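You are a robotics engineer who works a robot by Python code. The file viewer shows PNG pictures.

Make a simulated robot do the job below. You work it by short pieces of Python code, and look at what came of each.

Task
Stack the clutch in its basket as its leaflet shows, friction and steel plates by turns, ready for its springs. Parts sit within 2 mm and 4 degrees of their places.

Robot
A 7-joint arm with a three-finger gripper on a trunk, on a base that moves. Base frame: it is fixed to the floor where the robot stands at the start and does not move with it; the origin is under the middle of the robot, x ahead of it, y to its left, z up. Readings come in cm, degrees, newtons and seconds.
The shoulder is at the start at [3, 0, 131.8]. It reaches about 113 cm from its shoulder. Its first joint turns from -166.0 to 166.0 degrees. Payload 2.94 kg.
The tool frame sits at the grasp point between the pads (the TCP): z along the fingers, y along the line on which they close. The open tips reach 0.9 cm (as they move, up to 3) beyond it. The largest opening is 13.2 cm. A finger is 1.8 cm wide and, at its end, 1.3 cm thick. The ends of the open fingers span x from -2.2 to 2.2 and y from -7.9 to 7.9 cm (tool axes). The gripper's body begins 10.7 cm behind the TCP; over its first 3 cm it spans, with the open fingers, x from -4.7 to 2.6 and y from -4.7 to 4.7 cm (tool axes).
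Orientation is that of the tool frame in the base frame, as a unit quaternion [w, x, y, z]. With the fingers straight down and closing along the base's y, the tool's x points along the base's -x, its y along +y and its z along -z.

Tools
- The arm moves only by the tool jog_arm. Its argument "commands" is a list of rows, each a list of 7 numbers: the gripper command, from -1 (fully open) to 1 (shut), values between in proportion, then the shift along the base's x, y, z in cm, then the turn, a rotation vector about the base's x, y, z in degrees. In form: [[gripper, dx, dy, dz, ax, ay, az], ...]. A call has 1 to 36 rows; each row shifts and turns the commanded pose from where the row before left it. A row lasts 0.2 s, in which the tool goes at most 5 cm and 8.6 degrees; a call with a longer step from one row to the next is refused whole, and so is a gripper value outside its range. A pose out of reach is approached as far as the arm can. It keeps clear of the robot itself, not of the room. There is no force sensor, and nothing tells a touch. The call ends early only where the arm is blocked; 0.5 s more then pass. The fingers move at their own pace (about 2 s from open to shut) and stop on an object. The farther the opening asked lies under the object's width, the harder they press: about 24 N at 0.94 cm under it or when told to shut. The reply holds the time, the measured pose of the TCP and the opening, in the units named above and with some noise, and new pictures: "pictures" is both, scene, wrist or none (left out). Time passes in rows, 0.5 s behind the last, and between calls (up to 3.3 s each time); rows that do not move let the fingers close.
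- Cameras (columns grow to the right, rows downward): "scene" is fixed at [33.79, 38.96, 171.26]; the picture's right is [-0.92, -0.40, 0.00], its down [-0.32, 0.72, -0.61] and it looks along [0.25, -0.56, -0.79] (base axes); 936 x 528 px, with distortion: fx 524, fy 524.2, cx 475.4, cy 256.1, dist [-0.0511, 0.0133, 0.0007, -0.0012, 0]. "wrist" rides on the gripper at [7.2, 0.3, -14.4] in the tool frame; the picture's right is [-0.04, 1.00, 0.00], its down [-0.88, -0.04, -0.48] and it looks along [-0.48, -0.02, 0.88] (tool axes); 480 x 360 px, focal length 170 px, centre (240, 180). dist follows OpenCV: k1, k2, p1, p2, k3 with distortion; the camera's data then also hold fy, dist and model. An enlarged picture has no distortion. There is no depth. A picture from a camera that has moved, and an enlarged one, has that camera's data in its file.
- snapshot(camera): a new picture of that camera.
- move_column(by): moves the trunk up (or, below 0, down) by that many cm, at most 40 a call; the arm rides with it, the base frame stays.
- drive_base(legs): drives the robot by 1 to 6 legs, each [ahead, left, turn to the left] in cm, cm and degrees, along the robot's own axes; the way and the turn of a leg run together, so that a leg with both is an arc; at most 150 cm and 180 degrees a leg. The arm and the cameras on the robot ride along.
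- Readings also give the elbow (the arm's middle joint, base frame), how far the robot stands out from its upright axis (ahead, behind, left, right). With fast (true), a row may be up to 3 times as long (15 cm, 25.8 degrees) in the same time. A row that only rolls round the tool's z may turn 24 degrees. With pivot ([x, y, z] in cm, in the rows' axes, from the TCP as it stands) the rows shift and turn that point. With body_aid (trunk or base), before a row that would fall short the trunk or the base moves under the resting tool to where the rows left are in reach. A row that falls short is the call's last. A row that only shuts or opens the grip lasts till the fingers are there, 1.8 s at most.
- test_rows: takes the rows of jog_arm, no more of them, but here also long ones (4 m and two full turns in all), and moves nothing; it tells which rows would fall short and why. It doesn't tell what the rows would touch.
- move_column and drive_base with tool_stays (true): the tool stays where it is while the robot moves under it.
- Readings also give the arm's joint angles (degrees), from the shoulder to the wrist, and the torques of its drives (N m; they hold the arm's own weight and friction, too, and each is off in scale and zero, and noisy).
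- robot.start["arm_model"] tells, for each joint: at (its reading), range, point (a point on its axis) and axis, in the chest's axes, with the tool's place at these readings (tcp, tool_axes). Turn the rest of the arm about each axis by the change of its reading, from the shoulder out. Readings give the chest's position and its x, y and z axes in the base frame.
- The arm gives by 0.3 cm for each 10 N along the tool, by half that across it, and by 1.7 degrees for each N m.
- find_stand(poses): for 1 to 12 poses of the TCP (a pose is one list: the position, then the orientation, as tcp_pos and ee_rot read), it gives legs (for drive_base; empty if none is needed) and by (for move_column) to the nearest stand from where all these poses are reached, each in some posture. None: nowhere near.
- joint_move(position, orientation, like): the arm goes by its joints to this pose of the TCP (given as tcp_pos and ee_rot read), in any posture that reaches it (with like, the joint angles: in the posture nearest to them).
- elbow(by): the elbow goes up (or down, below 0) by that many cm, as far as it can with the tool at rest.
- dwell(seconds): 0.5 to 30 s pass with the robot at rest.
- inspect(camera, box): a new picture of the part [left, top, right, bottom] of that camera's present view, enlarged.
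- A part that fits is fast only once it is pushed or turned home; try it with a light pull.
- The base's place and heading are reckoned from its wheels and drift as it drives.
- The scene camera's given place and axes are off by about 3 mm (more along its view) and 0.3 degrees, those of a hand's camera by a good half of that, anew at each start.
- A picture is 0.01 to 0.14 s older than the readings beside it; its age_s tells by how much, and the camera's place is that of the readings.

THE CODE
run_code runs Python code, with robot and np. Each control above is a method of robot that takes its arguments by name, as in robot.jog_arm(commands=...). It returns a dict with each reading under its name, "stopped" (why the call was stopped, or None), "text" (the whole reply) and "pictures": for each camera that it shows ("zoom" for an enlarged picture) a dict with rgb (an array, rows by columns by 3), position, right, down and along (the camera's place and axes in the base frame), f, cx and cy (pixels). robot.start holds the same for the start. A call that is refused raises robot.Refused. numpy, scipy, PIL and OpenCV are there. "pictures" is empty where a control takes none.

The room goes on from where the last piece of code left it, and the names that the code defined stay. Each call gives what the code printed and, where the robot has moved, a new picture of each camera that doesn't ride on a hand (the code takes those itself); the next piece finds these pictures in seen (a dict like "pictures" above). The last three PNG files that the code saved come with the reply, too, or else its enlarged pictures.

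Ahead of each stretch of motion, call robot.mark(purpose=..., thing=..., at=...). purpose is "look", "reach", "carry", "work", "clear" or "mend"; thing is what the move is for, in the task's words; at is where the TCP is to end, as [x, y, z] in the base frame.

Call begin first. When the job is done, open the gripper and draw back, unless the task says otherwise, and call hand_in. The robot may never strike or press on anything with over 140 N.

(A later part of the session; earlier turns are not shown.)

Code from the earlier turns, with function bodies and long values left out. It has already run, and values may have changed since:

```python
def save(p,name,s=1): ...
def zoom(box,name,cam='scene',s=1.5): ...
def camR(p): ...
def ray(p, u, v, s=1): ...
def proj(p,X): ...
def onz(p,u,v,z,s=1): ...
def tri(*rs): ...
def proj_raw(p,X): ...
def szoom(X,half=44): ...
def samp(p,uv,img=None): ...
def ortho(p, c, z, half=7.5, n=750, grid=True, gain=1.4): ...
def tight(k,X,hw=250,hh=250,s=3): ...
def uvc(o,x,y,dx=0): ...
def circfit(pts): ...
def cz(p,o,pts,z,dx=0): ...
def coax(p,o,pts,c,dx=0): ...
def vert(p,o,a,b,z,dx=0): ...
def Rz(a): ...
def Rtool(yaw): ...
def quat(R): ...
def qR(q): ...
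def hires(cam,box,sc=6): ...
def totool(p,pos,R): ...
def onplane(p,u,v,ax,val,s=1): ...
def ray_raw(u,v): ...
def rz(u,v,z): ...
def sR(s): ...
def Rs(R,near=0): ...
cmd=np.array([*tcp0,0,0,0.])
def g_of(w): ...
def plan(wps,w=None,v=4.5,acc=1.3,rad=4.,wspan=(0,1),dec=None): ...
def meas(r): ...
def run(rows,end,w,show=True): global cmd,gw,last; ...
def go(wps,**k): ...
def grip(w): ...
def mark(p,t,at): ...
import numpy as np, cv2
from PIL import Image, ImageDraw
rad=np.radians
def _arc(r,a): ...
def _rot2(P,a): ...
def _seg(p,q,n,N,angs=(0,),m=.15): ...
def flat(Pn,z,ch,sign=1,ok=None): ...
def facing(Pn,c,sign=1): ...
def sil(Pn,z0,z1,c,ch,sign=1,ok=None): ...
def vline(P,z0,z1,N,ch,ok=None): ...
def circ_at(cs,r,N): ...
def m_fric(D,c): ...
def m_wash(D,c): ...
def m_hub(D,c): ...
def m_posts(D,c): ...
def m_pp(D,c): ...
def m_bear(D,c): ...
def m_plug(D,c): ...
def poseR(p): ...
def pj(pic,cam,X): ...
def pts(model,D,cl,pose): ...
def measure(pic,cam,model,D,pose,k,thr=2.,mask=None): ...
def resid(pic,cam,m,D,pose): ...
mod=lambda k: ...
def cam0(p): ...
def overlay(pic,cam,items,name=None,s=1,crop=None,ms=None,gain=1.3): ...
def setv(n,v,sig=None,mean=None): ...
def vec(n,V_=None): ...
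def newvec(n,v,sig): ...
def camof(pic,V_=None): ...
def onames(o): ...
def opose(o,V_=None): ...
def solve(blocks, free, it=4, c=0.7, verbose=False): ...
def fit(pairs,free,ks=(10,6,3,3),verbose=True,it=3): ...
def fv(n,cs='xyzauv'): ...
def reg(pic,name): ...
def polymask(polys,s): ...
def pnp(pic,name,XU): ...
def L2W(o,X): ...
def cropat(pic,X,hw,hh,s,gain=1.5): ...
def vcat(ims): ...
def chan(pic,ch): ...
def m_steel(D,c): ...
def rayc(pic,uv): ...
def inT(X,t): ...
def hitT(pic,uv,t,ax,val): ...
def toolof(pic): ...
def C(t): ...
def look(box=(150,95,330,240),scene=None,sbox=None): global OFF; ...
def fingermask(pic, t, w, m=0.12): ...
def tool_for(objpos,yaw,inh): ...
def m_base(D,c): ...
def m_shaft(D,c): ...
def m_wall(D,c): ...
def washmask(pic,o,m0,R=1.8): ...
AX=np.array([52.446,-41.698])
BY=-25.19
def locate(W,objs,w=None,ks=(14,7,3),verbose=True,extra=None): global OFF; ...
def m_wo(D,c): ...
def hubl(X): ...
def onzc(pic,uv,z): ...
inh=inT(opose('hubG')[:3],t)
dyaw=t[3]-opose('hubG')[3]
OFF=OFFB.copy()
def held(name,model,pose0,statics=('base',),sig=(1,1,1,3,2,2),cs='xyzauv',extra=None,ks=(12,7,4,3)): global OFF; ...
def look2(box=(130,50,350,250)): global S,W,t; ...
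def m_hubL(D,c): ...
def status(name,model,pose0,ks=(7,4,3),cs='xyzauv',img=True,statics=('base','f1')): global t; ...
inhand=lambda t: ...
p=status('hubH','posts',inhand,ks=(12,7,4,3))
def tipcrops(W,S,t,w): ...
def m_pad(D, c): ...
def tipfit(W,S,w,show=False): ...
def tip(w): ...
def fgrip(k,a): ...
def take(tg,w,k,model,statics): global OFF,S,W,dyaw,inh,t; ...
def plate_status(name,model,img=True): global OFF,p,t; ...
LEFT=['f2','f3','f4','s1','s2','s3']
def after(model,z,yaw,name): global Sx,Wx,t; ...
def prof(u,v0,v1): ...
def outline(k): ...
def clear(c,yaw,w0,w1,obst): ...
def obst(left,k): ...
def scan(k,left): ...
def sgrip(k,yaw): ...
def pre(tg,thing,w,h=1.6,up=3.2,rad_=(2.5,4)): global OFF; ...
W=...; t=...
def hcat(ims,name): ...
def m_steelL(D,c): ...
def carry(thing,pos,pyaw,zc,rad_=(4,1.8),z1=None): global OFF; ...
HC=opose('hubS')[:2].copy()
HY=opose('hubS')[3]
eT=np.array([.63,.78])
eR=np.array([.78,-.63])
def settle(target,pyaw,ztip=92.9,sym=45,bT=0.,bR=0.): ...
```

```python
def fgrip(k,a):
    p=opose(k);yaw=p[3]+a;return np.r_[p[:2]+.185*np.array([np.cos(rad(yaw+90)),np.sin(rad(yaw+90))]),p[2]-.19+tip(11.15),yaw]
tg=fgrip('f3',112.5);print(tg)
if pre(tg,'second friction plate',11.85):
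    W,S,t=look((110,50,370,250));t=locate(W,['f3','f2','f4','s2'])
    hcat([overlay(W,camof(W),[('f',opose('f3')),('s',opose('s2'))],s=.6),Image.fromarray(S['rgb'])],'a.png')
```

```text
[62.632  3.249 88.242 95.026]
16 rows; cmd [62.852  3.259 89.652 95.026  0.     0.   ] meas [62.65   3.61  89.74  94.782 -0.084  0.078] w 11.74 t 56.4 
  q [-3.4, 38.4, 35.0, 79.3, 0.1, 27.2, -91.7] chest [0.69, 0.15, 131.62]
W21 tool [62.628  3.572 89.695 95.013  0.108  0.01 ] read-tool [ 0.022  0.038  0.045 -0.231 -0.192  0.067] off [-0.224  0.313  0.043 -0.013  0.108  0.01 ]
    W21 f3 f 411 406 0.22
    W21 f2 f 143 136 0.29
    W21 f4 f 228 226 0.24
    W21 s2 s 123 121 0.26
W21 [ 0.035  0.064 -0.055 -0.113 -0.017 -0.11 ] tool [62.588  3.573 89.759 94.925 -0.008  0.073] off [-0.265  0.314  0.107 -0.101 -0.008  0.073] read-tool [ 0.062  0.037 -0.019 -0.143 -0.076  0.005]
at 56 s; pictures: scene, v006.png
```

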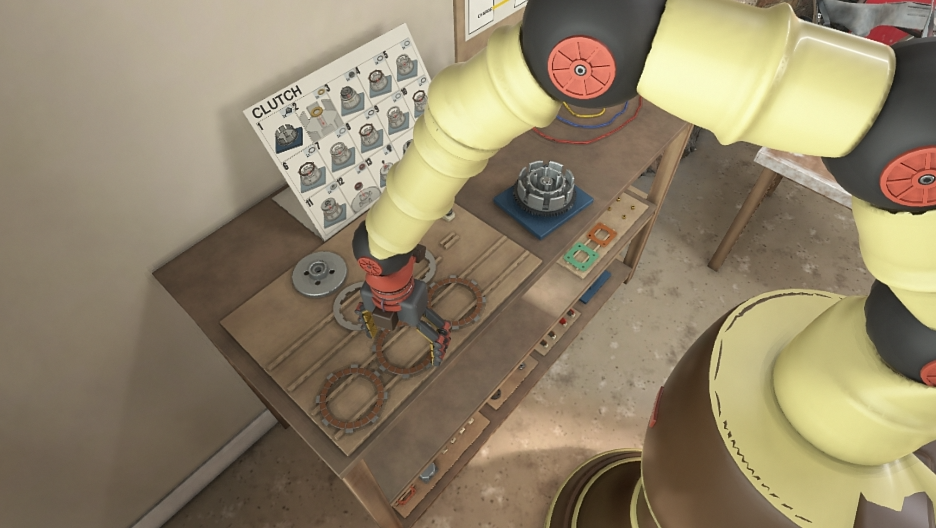

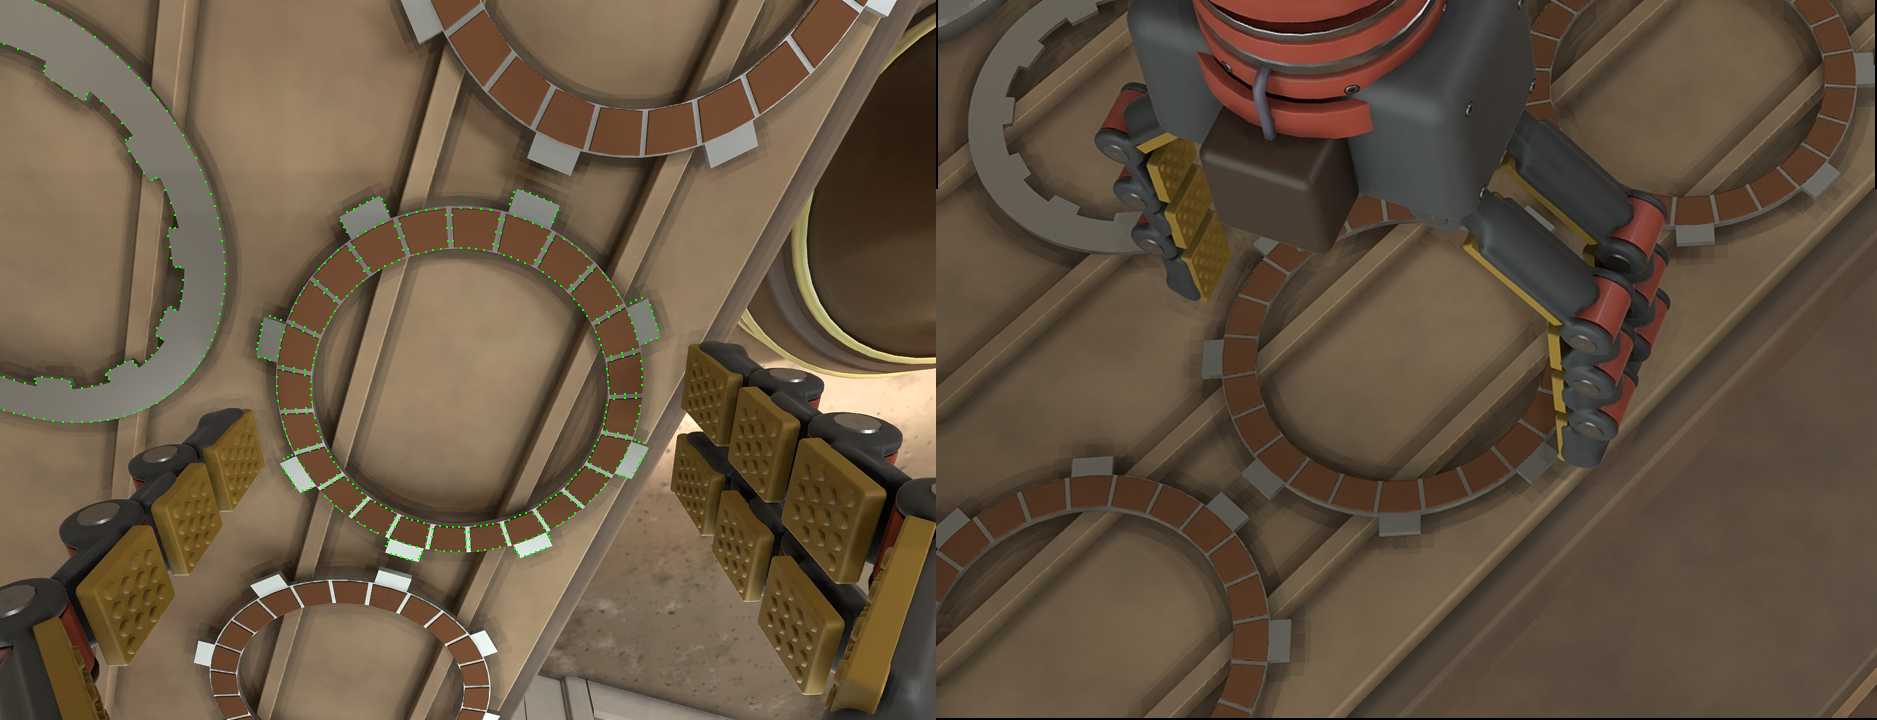

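```python
take(fgrip('f3',112.5),10.55,'f3','f',['f2','f4','s2'])
```

```text
4 rows; cmd [62.897  2.935 88.134 95.127  0.     0.   ] meas [62.81   2.94  88.17  94.782  0.078  0.084] w 11.74 t 58.2 
  q [-2.8, 40.0, 35.3, 78.3, 0.2, 26.2, -92.3] chest [0.72, 0.13, 131.62]
1 rows; cmd [62.897  2.935 88.134 95.127  0.     0.   ] meas [62.64   3.13  88.13  94.782 -0.084  0.078] w 11.16 t 59.2 
  q [-2.8, 40.0, 35.3, 78.3, 0.1, 26.3, -92.2] chest [0.72, 0.14, 131.62]
W22 tool [62.735  2.893 88.076 94.949  0.031  0.095] read-tool [-0.095  0.237  0.054 -0.167 -0.116 -0.018] off [-0.162 -0.042 -0.059 -0.178  0.031  0.095]
    W22 f2 f 111 99 0.28
    W22 f4 f 169 167 0.3
    W22 s2 s 89 87 0.28
    W22 f3G f 389 381 0.23
    S22 f3G f 160 160 0.15
tool [62.625  2.922 88.232 94.919 -0.052  0.113] off [-0.272 -0.014  0.098 -0.208 -0.052  0.113] 
part [ 62.774   3.284  86.923 -17.277   0.104   0.342] moved [-0.043  0.019  0.025  0.197  0.104  0.342] 
in hand [-0.35  -0.182  1.309] 112.19653810467453 tips below part 0.221
at 59 s; pictures: scene, v007.png
```

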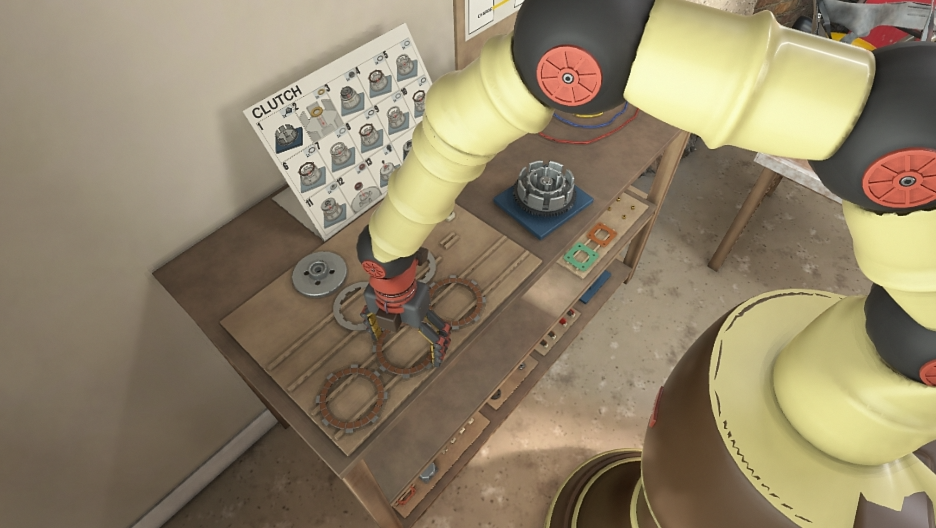

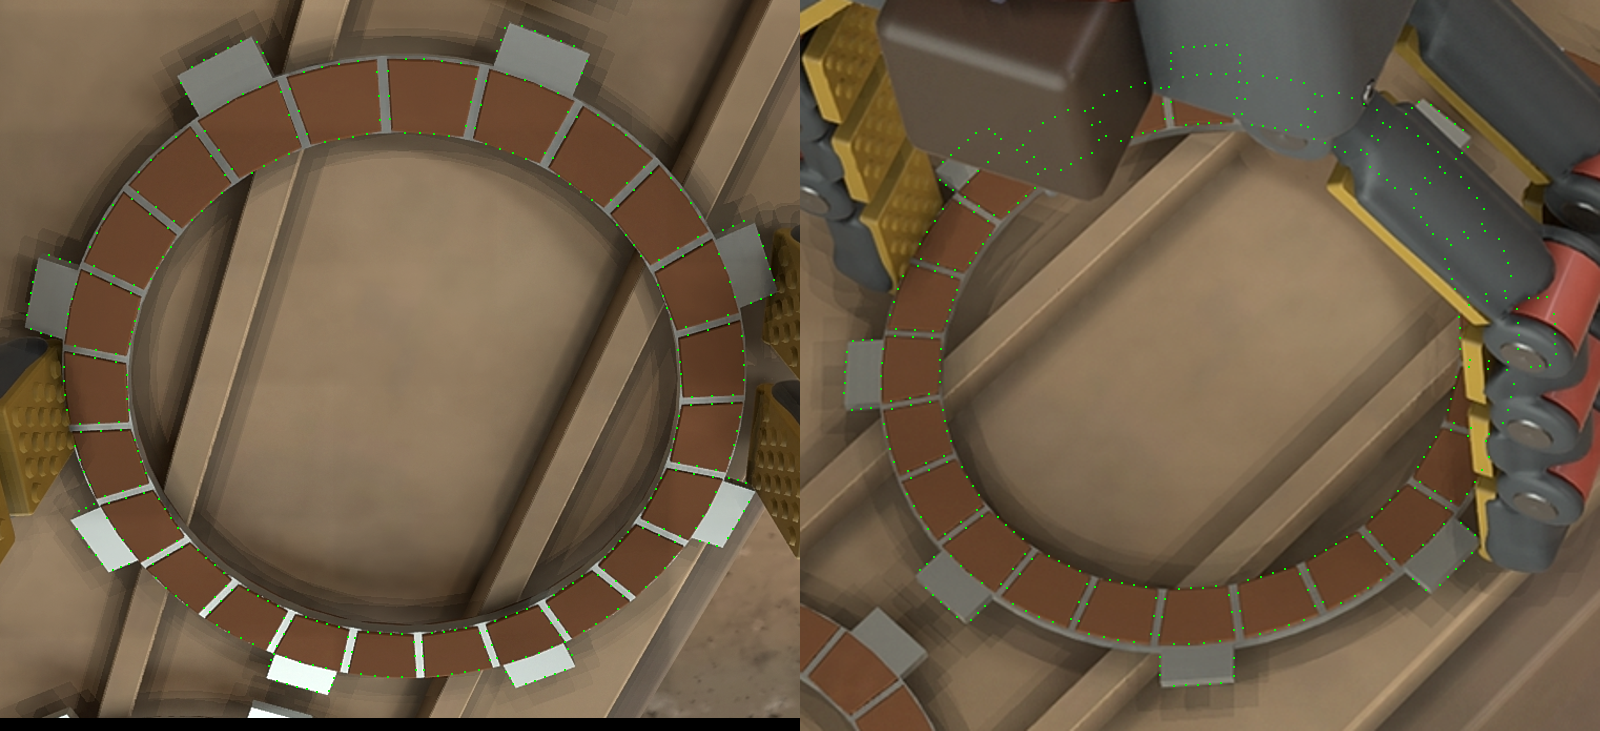

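```python
LEFT.remove('f3')
def carry(thing,pos,pyaw,zc,rad_=(4,1.8),z1=None,off=(-.23,.10,.15,0.1,0,0)):
    global OFF
    OFF=np.array(off);tg=tool_for(pos,pyaw+dyaw,inh);ztool=zc+inh[2]
    pl=plan([[cmd[0],cmd[1],ztool-.5 if z1 is None else z1+inh[2],cmd[3],0,0],C([tg[0],tg[1],ztool+.5,tg[3]]),C(tg)],rad=rad_,dec=.7,acc=1.0,v=4.3)
    tr=robot.test_rows(commands=pl[0])['text']
    if 'every row' not in tr: print(tr);return False
    mark('carry',thing,tg-[0,0,.4,0]);run(*pl);return True
if carry('second friction plate',[*AX,93.55],BY,96,rad_=(4,2),z1=94): plate_status('H','f')
```

```text
18 rows; cmd [ 52.476 -42.138  94.709  86.907   0.      0.   ] meas [ 52.29  -42.02   94.75   87.083   0.162  -0.004] w 11.16 t 63.8 
  q [40.7, 39.2, 30.6, 74.0, 0.4, 36.1, -128.1] chest [0.62, -0.36, 131.61]
W23 tool [ 52.365 -42.165  94.727  87.132   0.278  -0.081] read-tool [-0.075  0.145  0.023 -0.049 -0.116  0.077] off [-0.111 -0.028  0.018  0.225  0.278 -0.081]
    W23 base base 86 86 0.03
    W23 H f 368 368 0.26
    S23 H f 342 341 0.2
    W23 hubS posts 48 48 0.11
    S23 hubS posts 48 46 0.1
tool [ 52.244 -42.074  94.783  87.138   0.26   -0.033] off [-0.232  0.064  0.074  0.231  0.26  -0.033] 
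 H [ 52.444 -41.728  93.473 -25.051   0.397   0.193] in hand [-0.349 -0.182  1.312] 112.19 
 hub [ 52.455 -41.672  89.649  19.691   0.      0.   ] to axis [0.002 0.03 ] to hub [0.01  0.057] tips z 93.253
at 64 s; pictures: scene, v008.png
```

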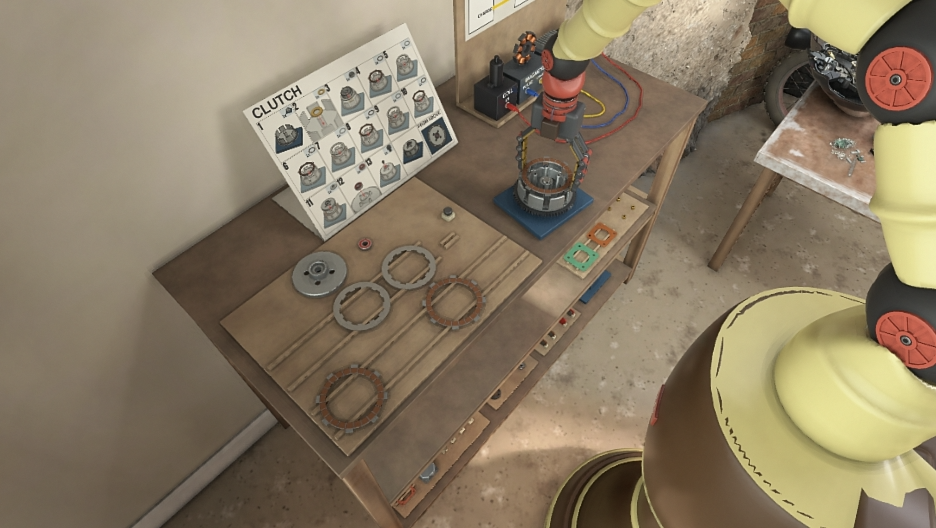

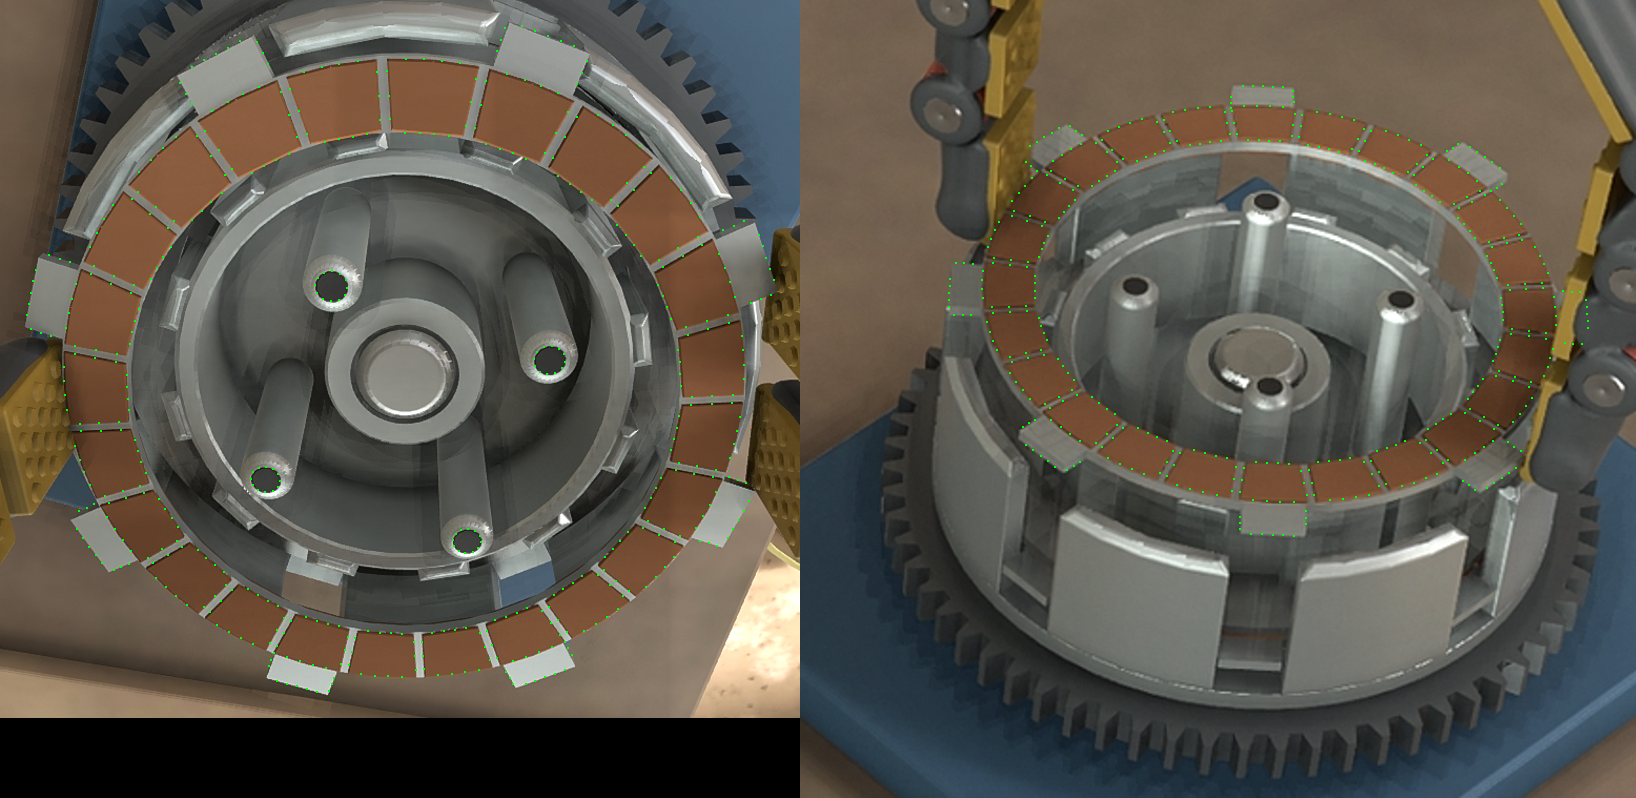

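```python
go([cmd+[0,.02,-.36,0,0,0]],acc=.25,dec=.2)
plate_status('H','f')
```

```text
3 rows; cmd [ 52.476 -42.118  94.349  86.907   0.      0.   ] meas [ 52.41  -42.     94.33   87.083   0.245   0.075] w 11.16 t 64.7 
  q [40.7, 39.7, 30.7, 73.7, 0.4, 35.9, -128.1] chest [0.63, -0.38, 131.6]
W24 tool [ 52.236 -42.185  94.346  87.257   0.355   0.012] read-tool [ 0.174  0.185 -0.016 -0.174 -0.11   0.062] off [-0.24  -0.067 -0.003  0.351  0.355  0.012]
    W24 base base 86 86 0.04
    W24 H f 367 366 0.24
    S24 H f 345 344 0.2
    W24 hubS posts 48 48 0.1
    S24 hubS posts 48 46 0.11
tool [ 52.272 -42.068  94.343  87.156   0.325  -0.005] off [-0.204  0.05  -0.006  0.25   0.325 -0.005] 
 H [ 52.471 -41.72   93.032 -25.033   0.463   0.222] in hand [-0.349 -0.182  1.313] 112.19 
 hub [ 52.454 -41.672  89.649  19.692   0.      0.   ] to axis [-0.025  0.022] to hub [-0.017  0.049] tips z 92.813
at 65 s; pictures: scene, v009.png
```

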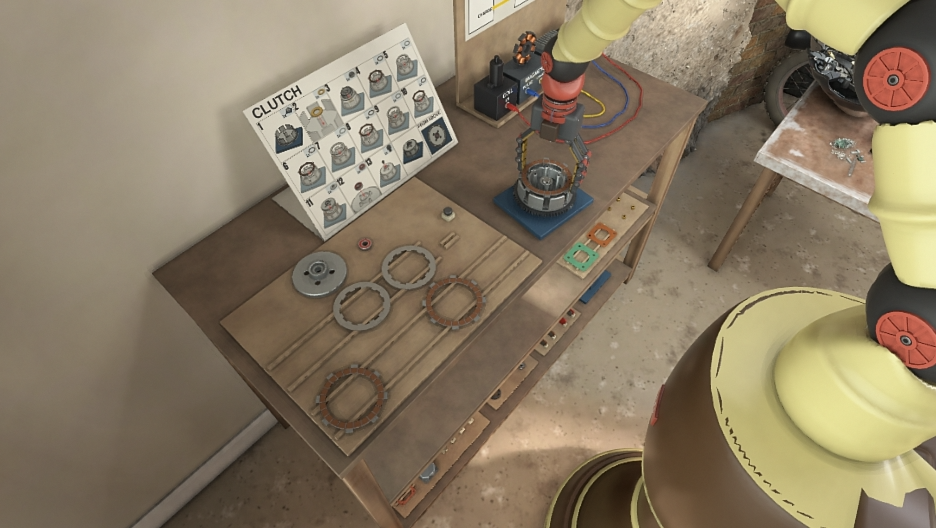

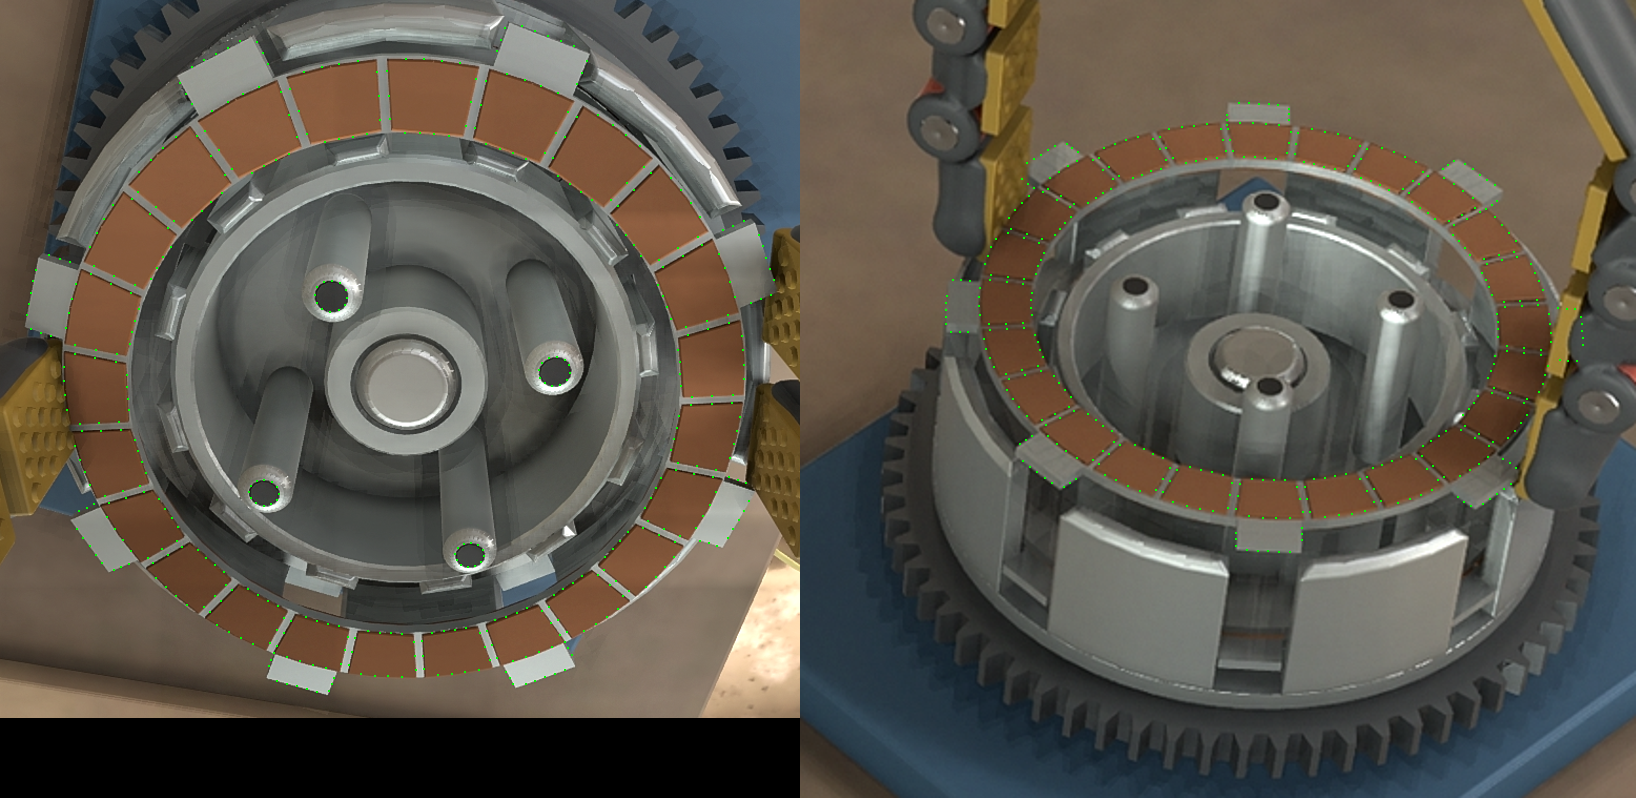

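```python
mark('clear','second friction plate',t)
grip(12.2)
after('f',90.48,BY,'F2')
```

```text
1 rows; cmd [ 52.476 -42.118  94.349  86.907   0.      0.   ] meas [ 52.4   -42.05   94.35   86.921  -0.083  -0.079] w 12.21 t 65.7 
  q [40.6, 39.4, 30.8, 74.0, 0.1, 35.3, -127.8] chest [0.63, -0.37, 131.6]
Wx [-0.043  0.05  -0.071 -0.009  0.017 -0.054] tool [ 52.29  -42.117  94.334  87.151  -0.033  -0.055] off [-0.186  0.001 -0.015  0.245 -0.033 -0.055] read-tool [ 0.11   0.067  0.016 -0.23  -0.05  -0.024]
hub [ 52.466 -41.679  89.641  19.675   0.      0.   ]
    Wx F2 f 256 252 0.24
    Sx F2 f 125 123 0.28
F2 [ 52.437 -41.642  90.518 -25.329   0.071   0.026] to axis [ 0.009 -0.056]
at 66 s; pictures: scene, v010.png
```

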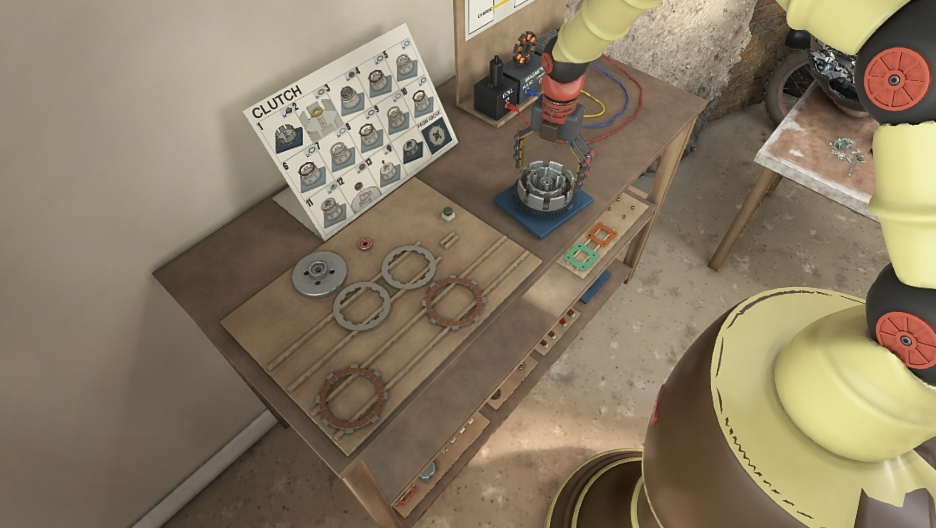

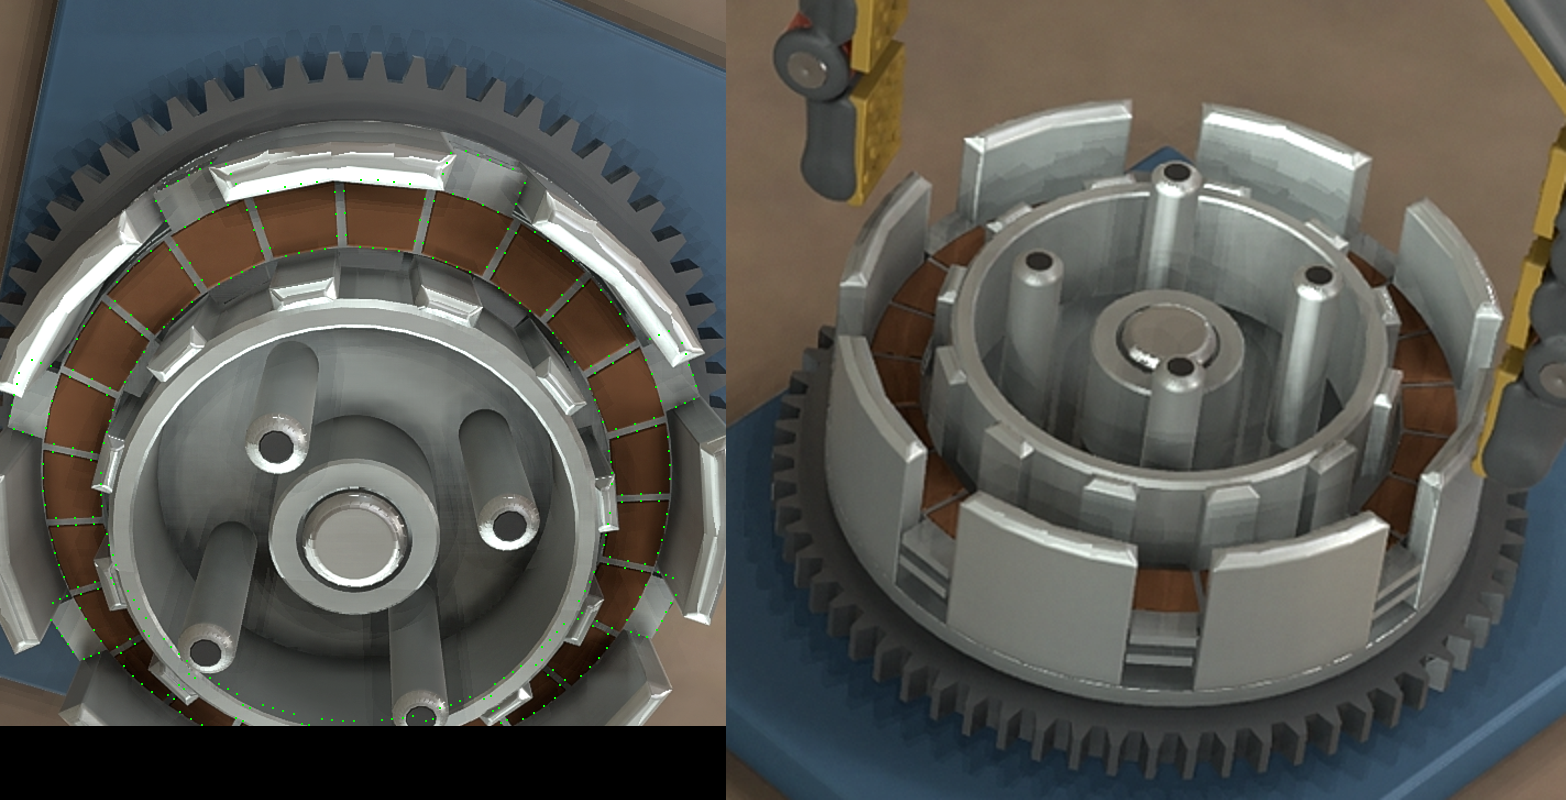

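```python
scan('s2',LEFT)
def sgrip(k,yaw):
    p=opose(k);return np.r_[p[:2],p[2]-.19+tip(10.77),yaw]
tg=sgrip('s2',49.5);print(tg,[ (y,clear(tg[:2],y,11.5,10.75,{k:v})) for y in(49.5,) for k,v in obst(LEFT,'s2').items()])
if pre(tg,'second steel plate',11.5,h=1.8,rad_=(2.5,6)):
    W,S,t=look((110,50,370,250));t=locate(W,['s2','s1','f2','f4'])
    hcat([overlay(W,camof(W),[('pp',opose('pp')),('s',opose('s2'))],s=.6),Image.fromarray(S['rgb'])],'a.png')
```

```text
s2 [(49, np.float64(0.48), 'pp'), (99, np.float64(0.3), 'pp')]
[74.62  -0.994 88.379 49.5  ] [(49.5, (np.float64(0.59), 'rail')), (49.5, (np.float64(8.12), 'f2')), (49.5, (np.float64(4.89), 'f4')), (49.5, (np.float64(5.06), 's1')), (49.5, (np.float64(0.43), 'pp')), (49.5, (np.float64(7.05), 'bear')), (49.5, (9, 'plug'))]
16 rows; cmd [74.84  -0.984 89.989 49.5    0.     0.   ] meas [74.8   -0.91  90.18  49.798 -0.056 -0.152] w 11.48 t 69.9 
  q [0.8, 52.6, 25.9, 60.3, 0.0, 40.8, -50.6] chest [0.87, 0.23, 131.73]
W25 tool [74.583 -0.87  89.999 49.958 -0.045 -0.142] read-tool [ 0.217 -0.04   0.181 -0.16  -0.011 -0.01 ] off [-0.257  0.114  0.01   0.458 -0.045 -0.142]
    W25 s2 s 240 238 0.16
    W25 s1 s 101 98 0.19
W25 [-0.054  0.046 -0.082 -0.039  0.082 -0.124] tool [74.633 -0.928 90.088 49.81  -0.083 -0.125] off [-0.207  0.057  0.099  0.31  -0.083 -0.125] read-tool [ 0.167  0.018  0.092 -0.012  0.027 -0.027]
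at 70 s; pictures: scene, v011.png
```

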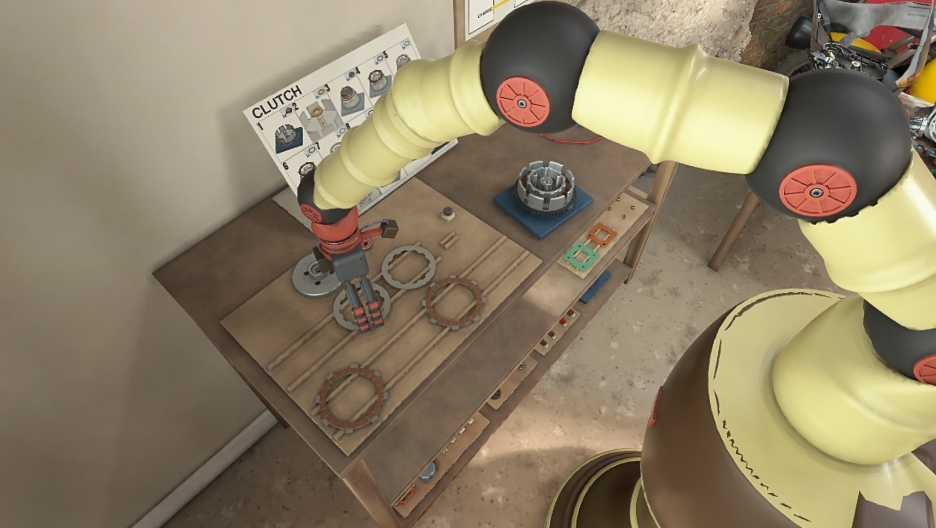

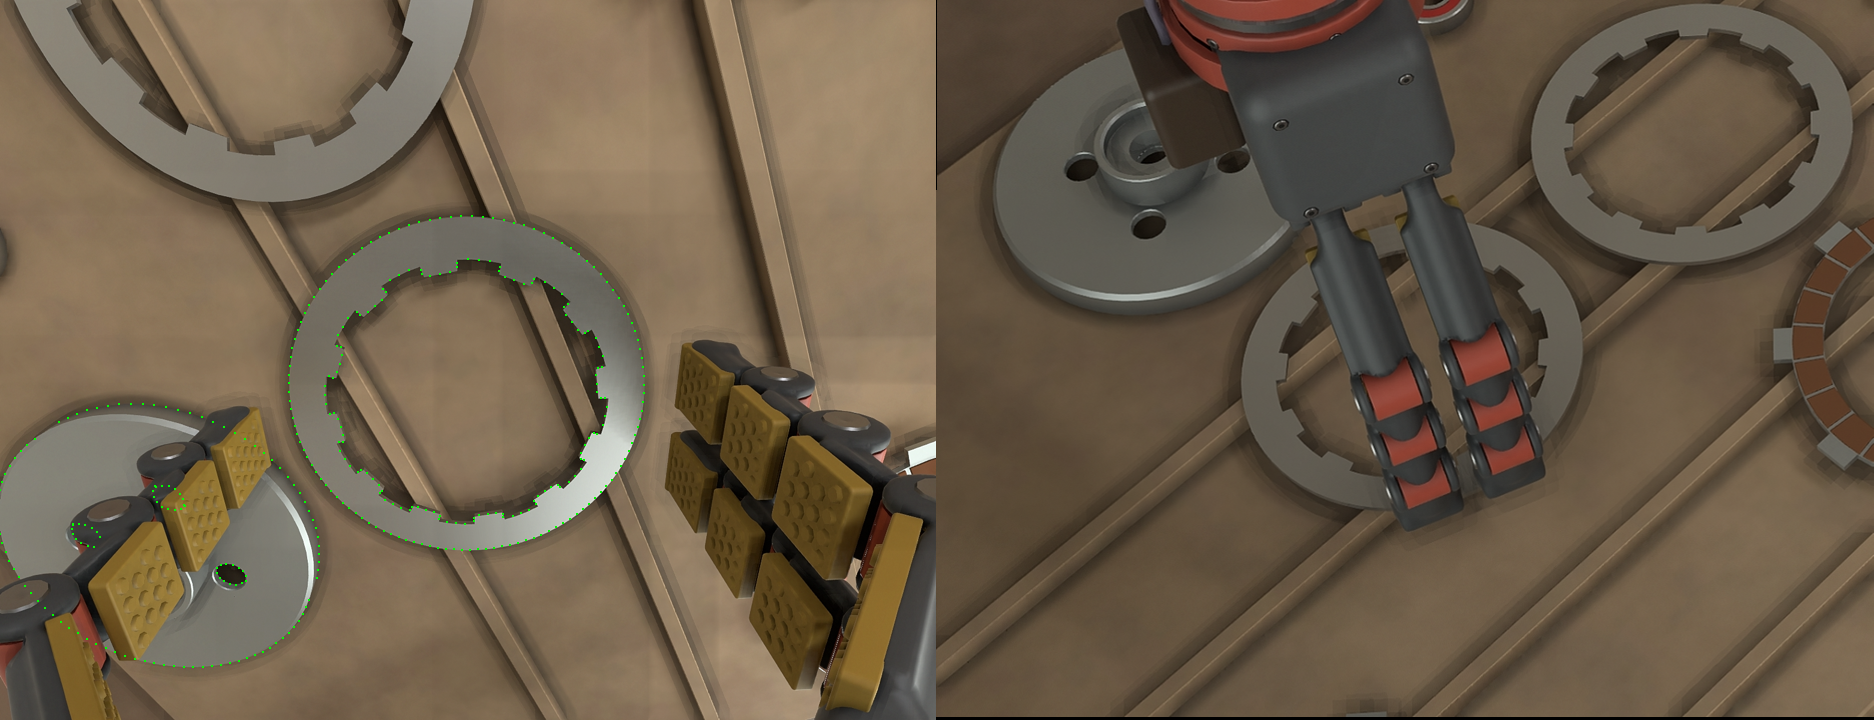

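```python
def take2(tg,w,k,model,statics,bias=(0,0),tol=.17):
    global W,S,t,inh,dyaw,OFF
    OFF[4:]=0;c=C(tg);c[:2]+=bias
    go([c],acc=.55,dec=.4)
    Wq=reg(hires('wrist',(120,70,360,250),3),'Wq');tq=locate(Wq,[k]+statics,ks=(8,4,2),verbose=False)
    e=Rtool(tq[3]).T@(np.array(tg[:3])-tq[:3]);print('err in tool axes',e)
    if abs(e[0])>tol or abs(e[1])>.2 or abs(e[2])>.13: print('not closed');hcat([Image.fromarray(Wq['rgb'])],'');return False
    return close(w,k,model,statics)
def close(w,k,model,statics):
    global W,S,t,inh,dyaw,OFF
    grip(w)
    W,S,t=look((120,70,360,250));nm=k+'G';newvec(nm,opose(k),[1,1,1,3,2,2])
    mw=fingermask(W,t,W['w']);ms=fingermask(S,t,W['w'])
    prs=[(W,o,mod(o),mw) for o in statics]+[(W,nm,model,mw),(S,nm,model,ms)]
    fit(prs[-1:],fv(nm,'xya'),ks=(8,5,3),verbose=False)
    fit(prs,fv(W['name']),ks=(14,7,4),verbose=False)
    B,sd=fit(prs,fv(W['name'])+fv(nm),ks=(4,3))
    t=toolof(W);OFF=t-cmd;p=opose(nm);inh=inT(p[:3],t);dyaw=t[3]-p[3]
    print('tool',t,'off',OFF,'\npart',p,'moved',p-opose(k),'\nin hand',inh,dyaw,'tips below part',round(tip(W['w'])-inh[2],3))
    hcat([overlay(W,camof(W),[(model,p)],s=600,crop=True),overlay(S,camof(S),[(model,p)],s=600,crop=True)],'a.png');return True
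take2(tg,10.15,'s2','s',['s1'],bias=(0,.04))
```

```text
4 rows; cmd [74.827 -1.011 88.281 49.19   0.     0.   ] meas [74.66  -0.9   88.34  49.286 -0.152  0.056] w 11.48 t 71.0 
  q [0.8, 54.4, 25.9, 59.2, -0.1, 40.1, -50.0] chest [0.88, 0.24, 131.73]
Wq [-0.085 -0.062 -0.19  -0.036  0.01  -0.076] tool [74.645 -1.051 88.443 49.29  -0.166 -0.091] off [-0.182 -0.039  0.162  0.1   -0.166 -0.091] read-tool [ 0.015  0.151 -0.103 -0.003  0.014  0.147]
err in tool axes [-0.026  0.055  0.063]
1 rows; cmd [74.827 -1.011 88.281 49.19   0.     0.   ] meas [74.65  -0.93  88.36  49.286 -0.152  0.056] w 10.71 t 72.0 
  q [0.8, 54.5, 25.8, 59.0, -0.1, 40.4, -50.0] chest [0.82, 0.23, 131.74]
W26 tool [74.563 -1.01  88.263 49.336 -0.192  0.008] read-tool [ 0.087  0.08   0.097 -0.05   0.04   0.048] off [-0.264  0.001 -0.018  0.146 -0.192  0.008]
    W26 s1 s 73 70 0.26
    W26 s2G s 217 215 0.19
    S26 s2G s 128 121 0.11
tool [74.635 -1.091 88.401 49.263 -0.226  0.007] off [-0.192 -0.08   0.121  0.073 -0.226  0.007] 
part [74.694 -1.043 86.874 -2.48  -0.062 -0.066] moved [ 0.074 -0.049 -0.025 -0.027 -0.062 -0.066] 
in hand [-0.079 -0.01   1.528] 51.742686649176264 tips below part 0.164
at 72 s; pictures: scene, v012.png
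```

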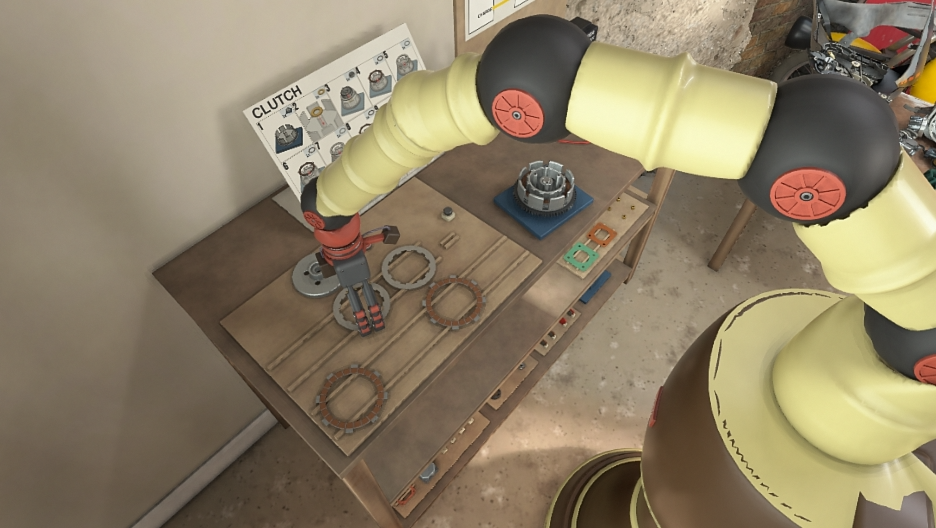

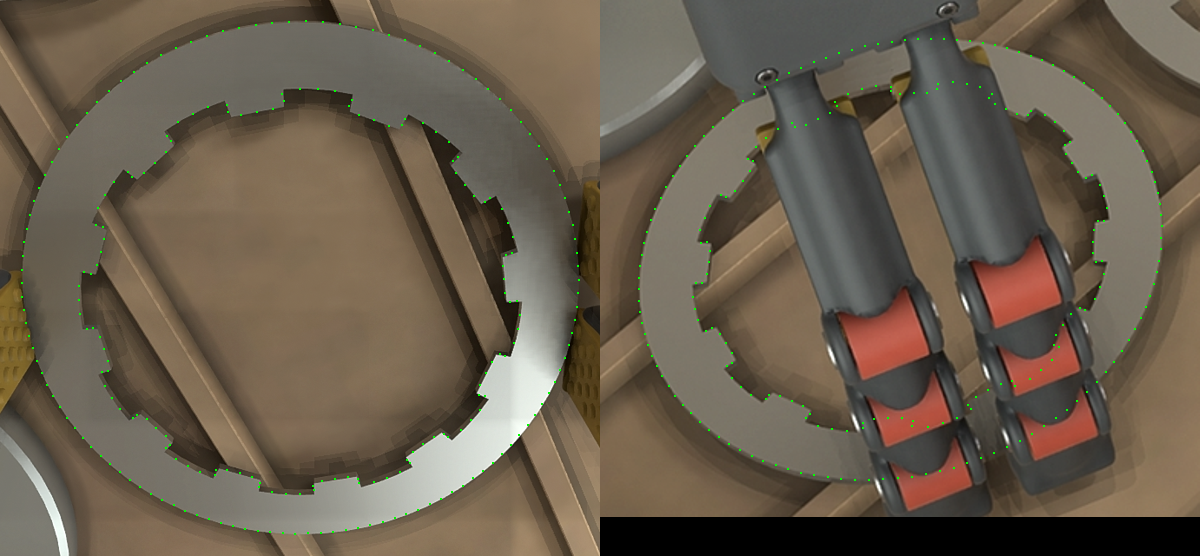

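```python
LEFT.remove('s2');HC=opose('hubS')[:2].copy();HY=opose('hubS')[3]
if carry('second steel plate',[*HC,93.52],HY,96,rad_=(4,2),z1=94,off=(-.23,.10,.11,0.15,0,0)): plate_status('H','sL')
```

```text
18 rows; cmd [ 52.662 -41.851  94.938  71.268   0.      0.   ] meas [ 52.47  -41.74   94.92   71.195   0.093   0.067] w 10.71 t 76.5 
  q [40.3, 38.5, 31.4, 73.8, 0.0, 36.1, -111.6] chest [0.59, -0.33, 131.75]
W27 tool [ 52.463 -41.844  95.059  71.345   0.112   0.109] read-tool [ 0.007  0.104 -0.139 -0.15  -0.019 -0.042] off [-0.198  0.006  0.122  0.077  0.112  0.109]
    W27 base base 93 93 0.03
    W27 H sL 199 185 0.29
    S27 H sL 121 104 0.14
    W27 hubS posts 48 48 0.1
    S27 hubS posts 48 46 0.11
tool [ 52.417 -41.774  94.982  71.381   0.06    0.109] off [-0.245  0.076  0.044  0.113  0.06   0.109] 
 H [ 52.446 -41.705  93.456  19.601   0.285   0.061] in hand [-0.074 -0.009  1.526] 51.78 
 hub [ 52.455 -41.667  89.654  19.673   0.      0.   ] to axis [0.    0.007] to hub [0.009 0.039] tips z 93.29
at 77 s; pictures: scene, v013.png
```

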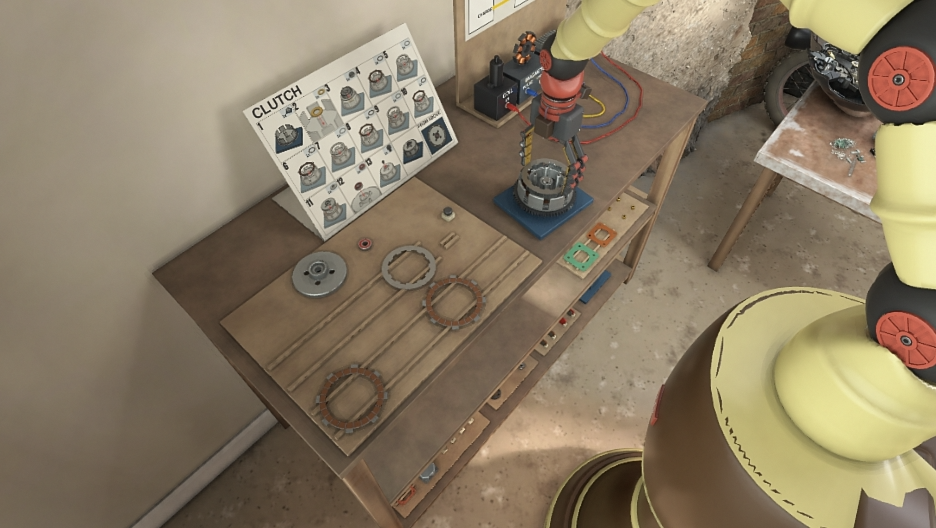

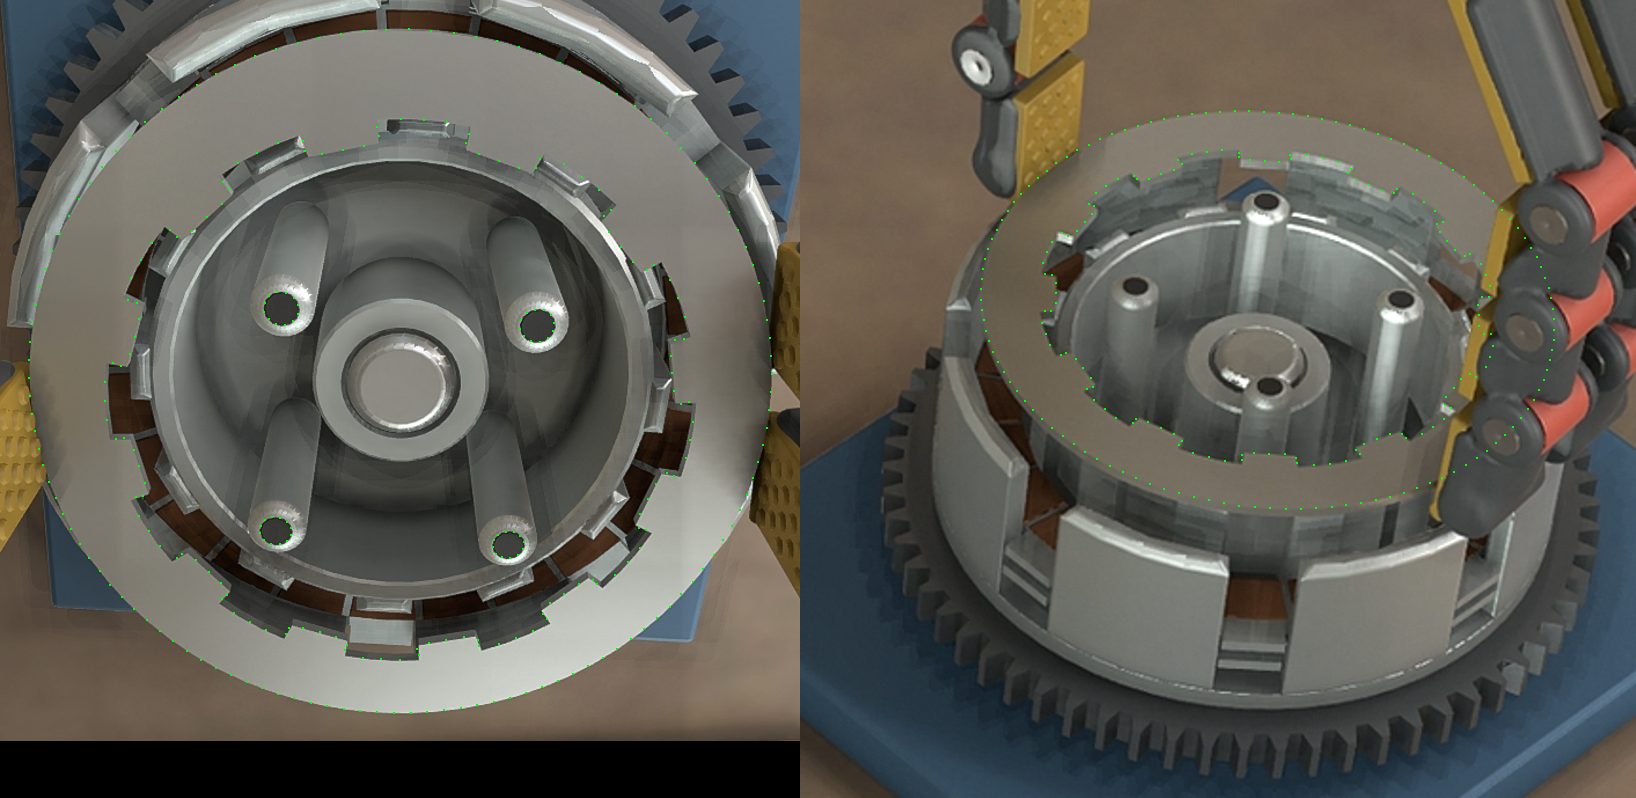

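```python
def drop_if(target,pyaw,sym,thing,w,model,z,name,tol=.065):
    e=np.linalg.norm(np.array(target)-p[:2]);da=(pyaw-p[3]+sym/2)%sym-sym/2;zt=t[2]-tip(W['w']);print('err',e,da,zt)
    if e<tol and abs(da)<.45 and 92.77<zt<93.0:
        mark('clear',thing,t);grip(w);after(model,z,pyaw,name);return True
    print('held back')
go([cmd+[0,.025,-.39,0,0,0]],acc=.25,dec=.2)
plate_status('H','sL')
drop_if(HC,HY,30,'second steel plate',11.8,'sL',90.84,'T2')
```

```text
3 rows; cmd [ 52.662 -41.826  94.548  71.268   0.      0.   ] meas [ 52.49  -41.78   94.64   71.448   0.093   0.067] w 10.71 t 77.3 
  q [40.3, 38.8, 31.4, 73.7, 0.1, 36.0, -111.7] chest [0.59, -0.32, 131.75]
W28 tool [ 52.394 -41.742  94.547  71.408   0.108   0.157] read-tool [ 0.096 -0.038  0.093  0.04  -0.015 -0.09 ] off [-0.268  0.083 -0.001  0.14   0.108  0.157]
    W28 base base 94 94 0.05
    W28 H sL 195 186 0.32
    S28 H sL 119 106 0.13
    W28 hubS posts 48 48 0.11
    S28 hubS posts 48 47 0.11
tool [ 52.438 -41.689  94.694  71.405   0.049   0.142] off [-0.224  0.137  0.147  0.137  0.049  0.142] 
 H [ 52.465 -41.621  93.17   19.667   0.267   0.129] in hand [-0.073 -0.008  1.524] 51.74 
 hub [ 52.456 -41.669  89.651  19.682   0.      0.   ] to axis [-0.019 -0.077] to hub [-0.009 -0.048] tips z 93.002
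err 0.05743473901088229 0.008790446948015784 93.00229430892132
held back
at 77 s; pictures: scene, v014.png
```

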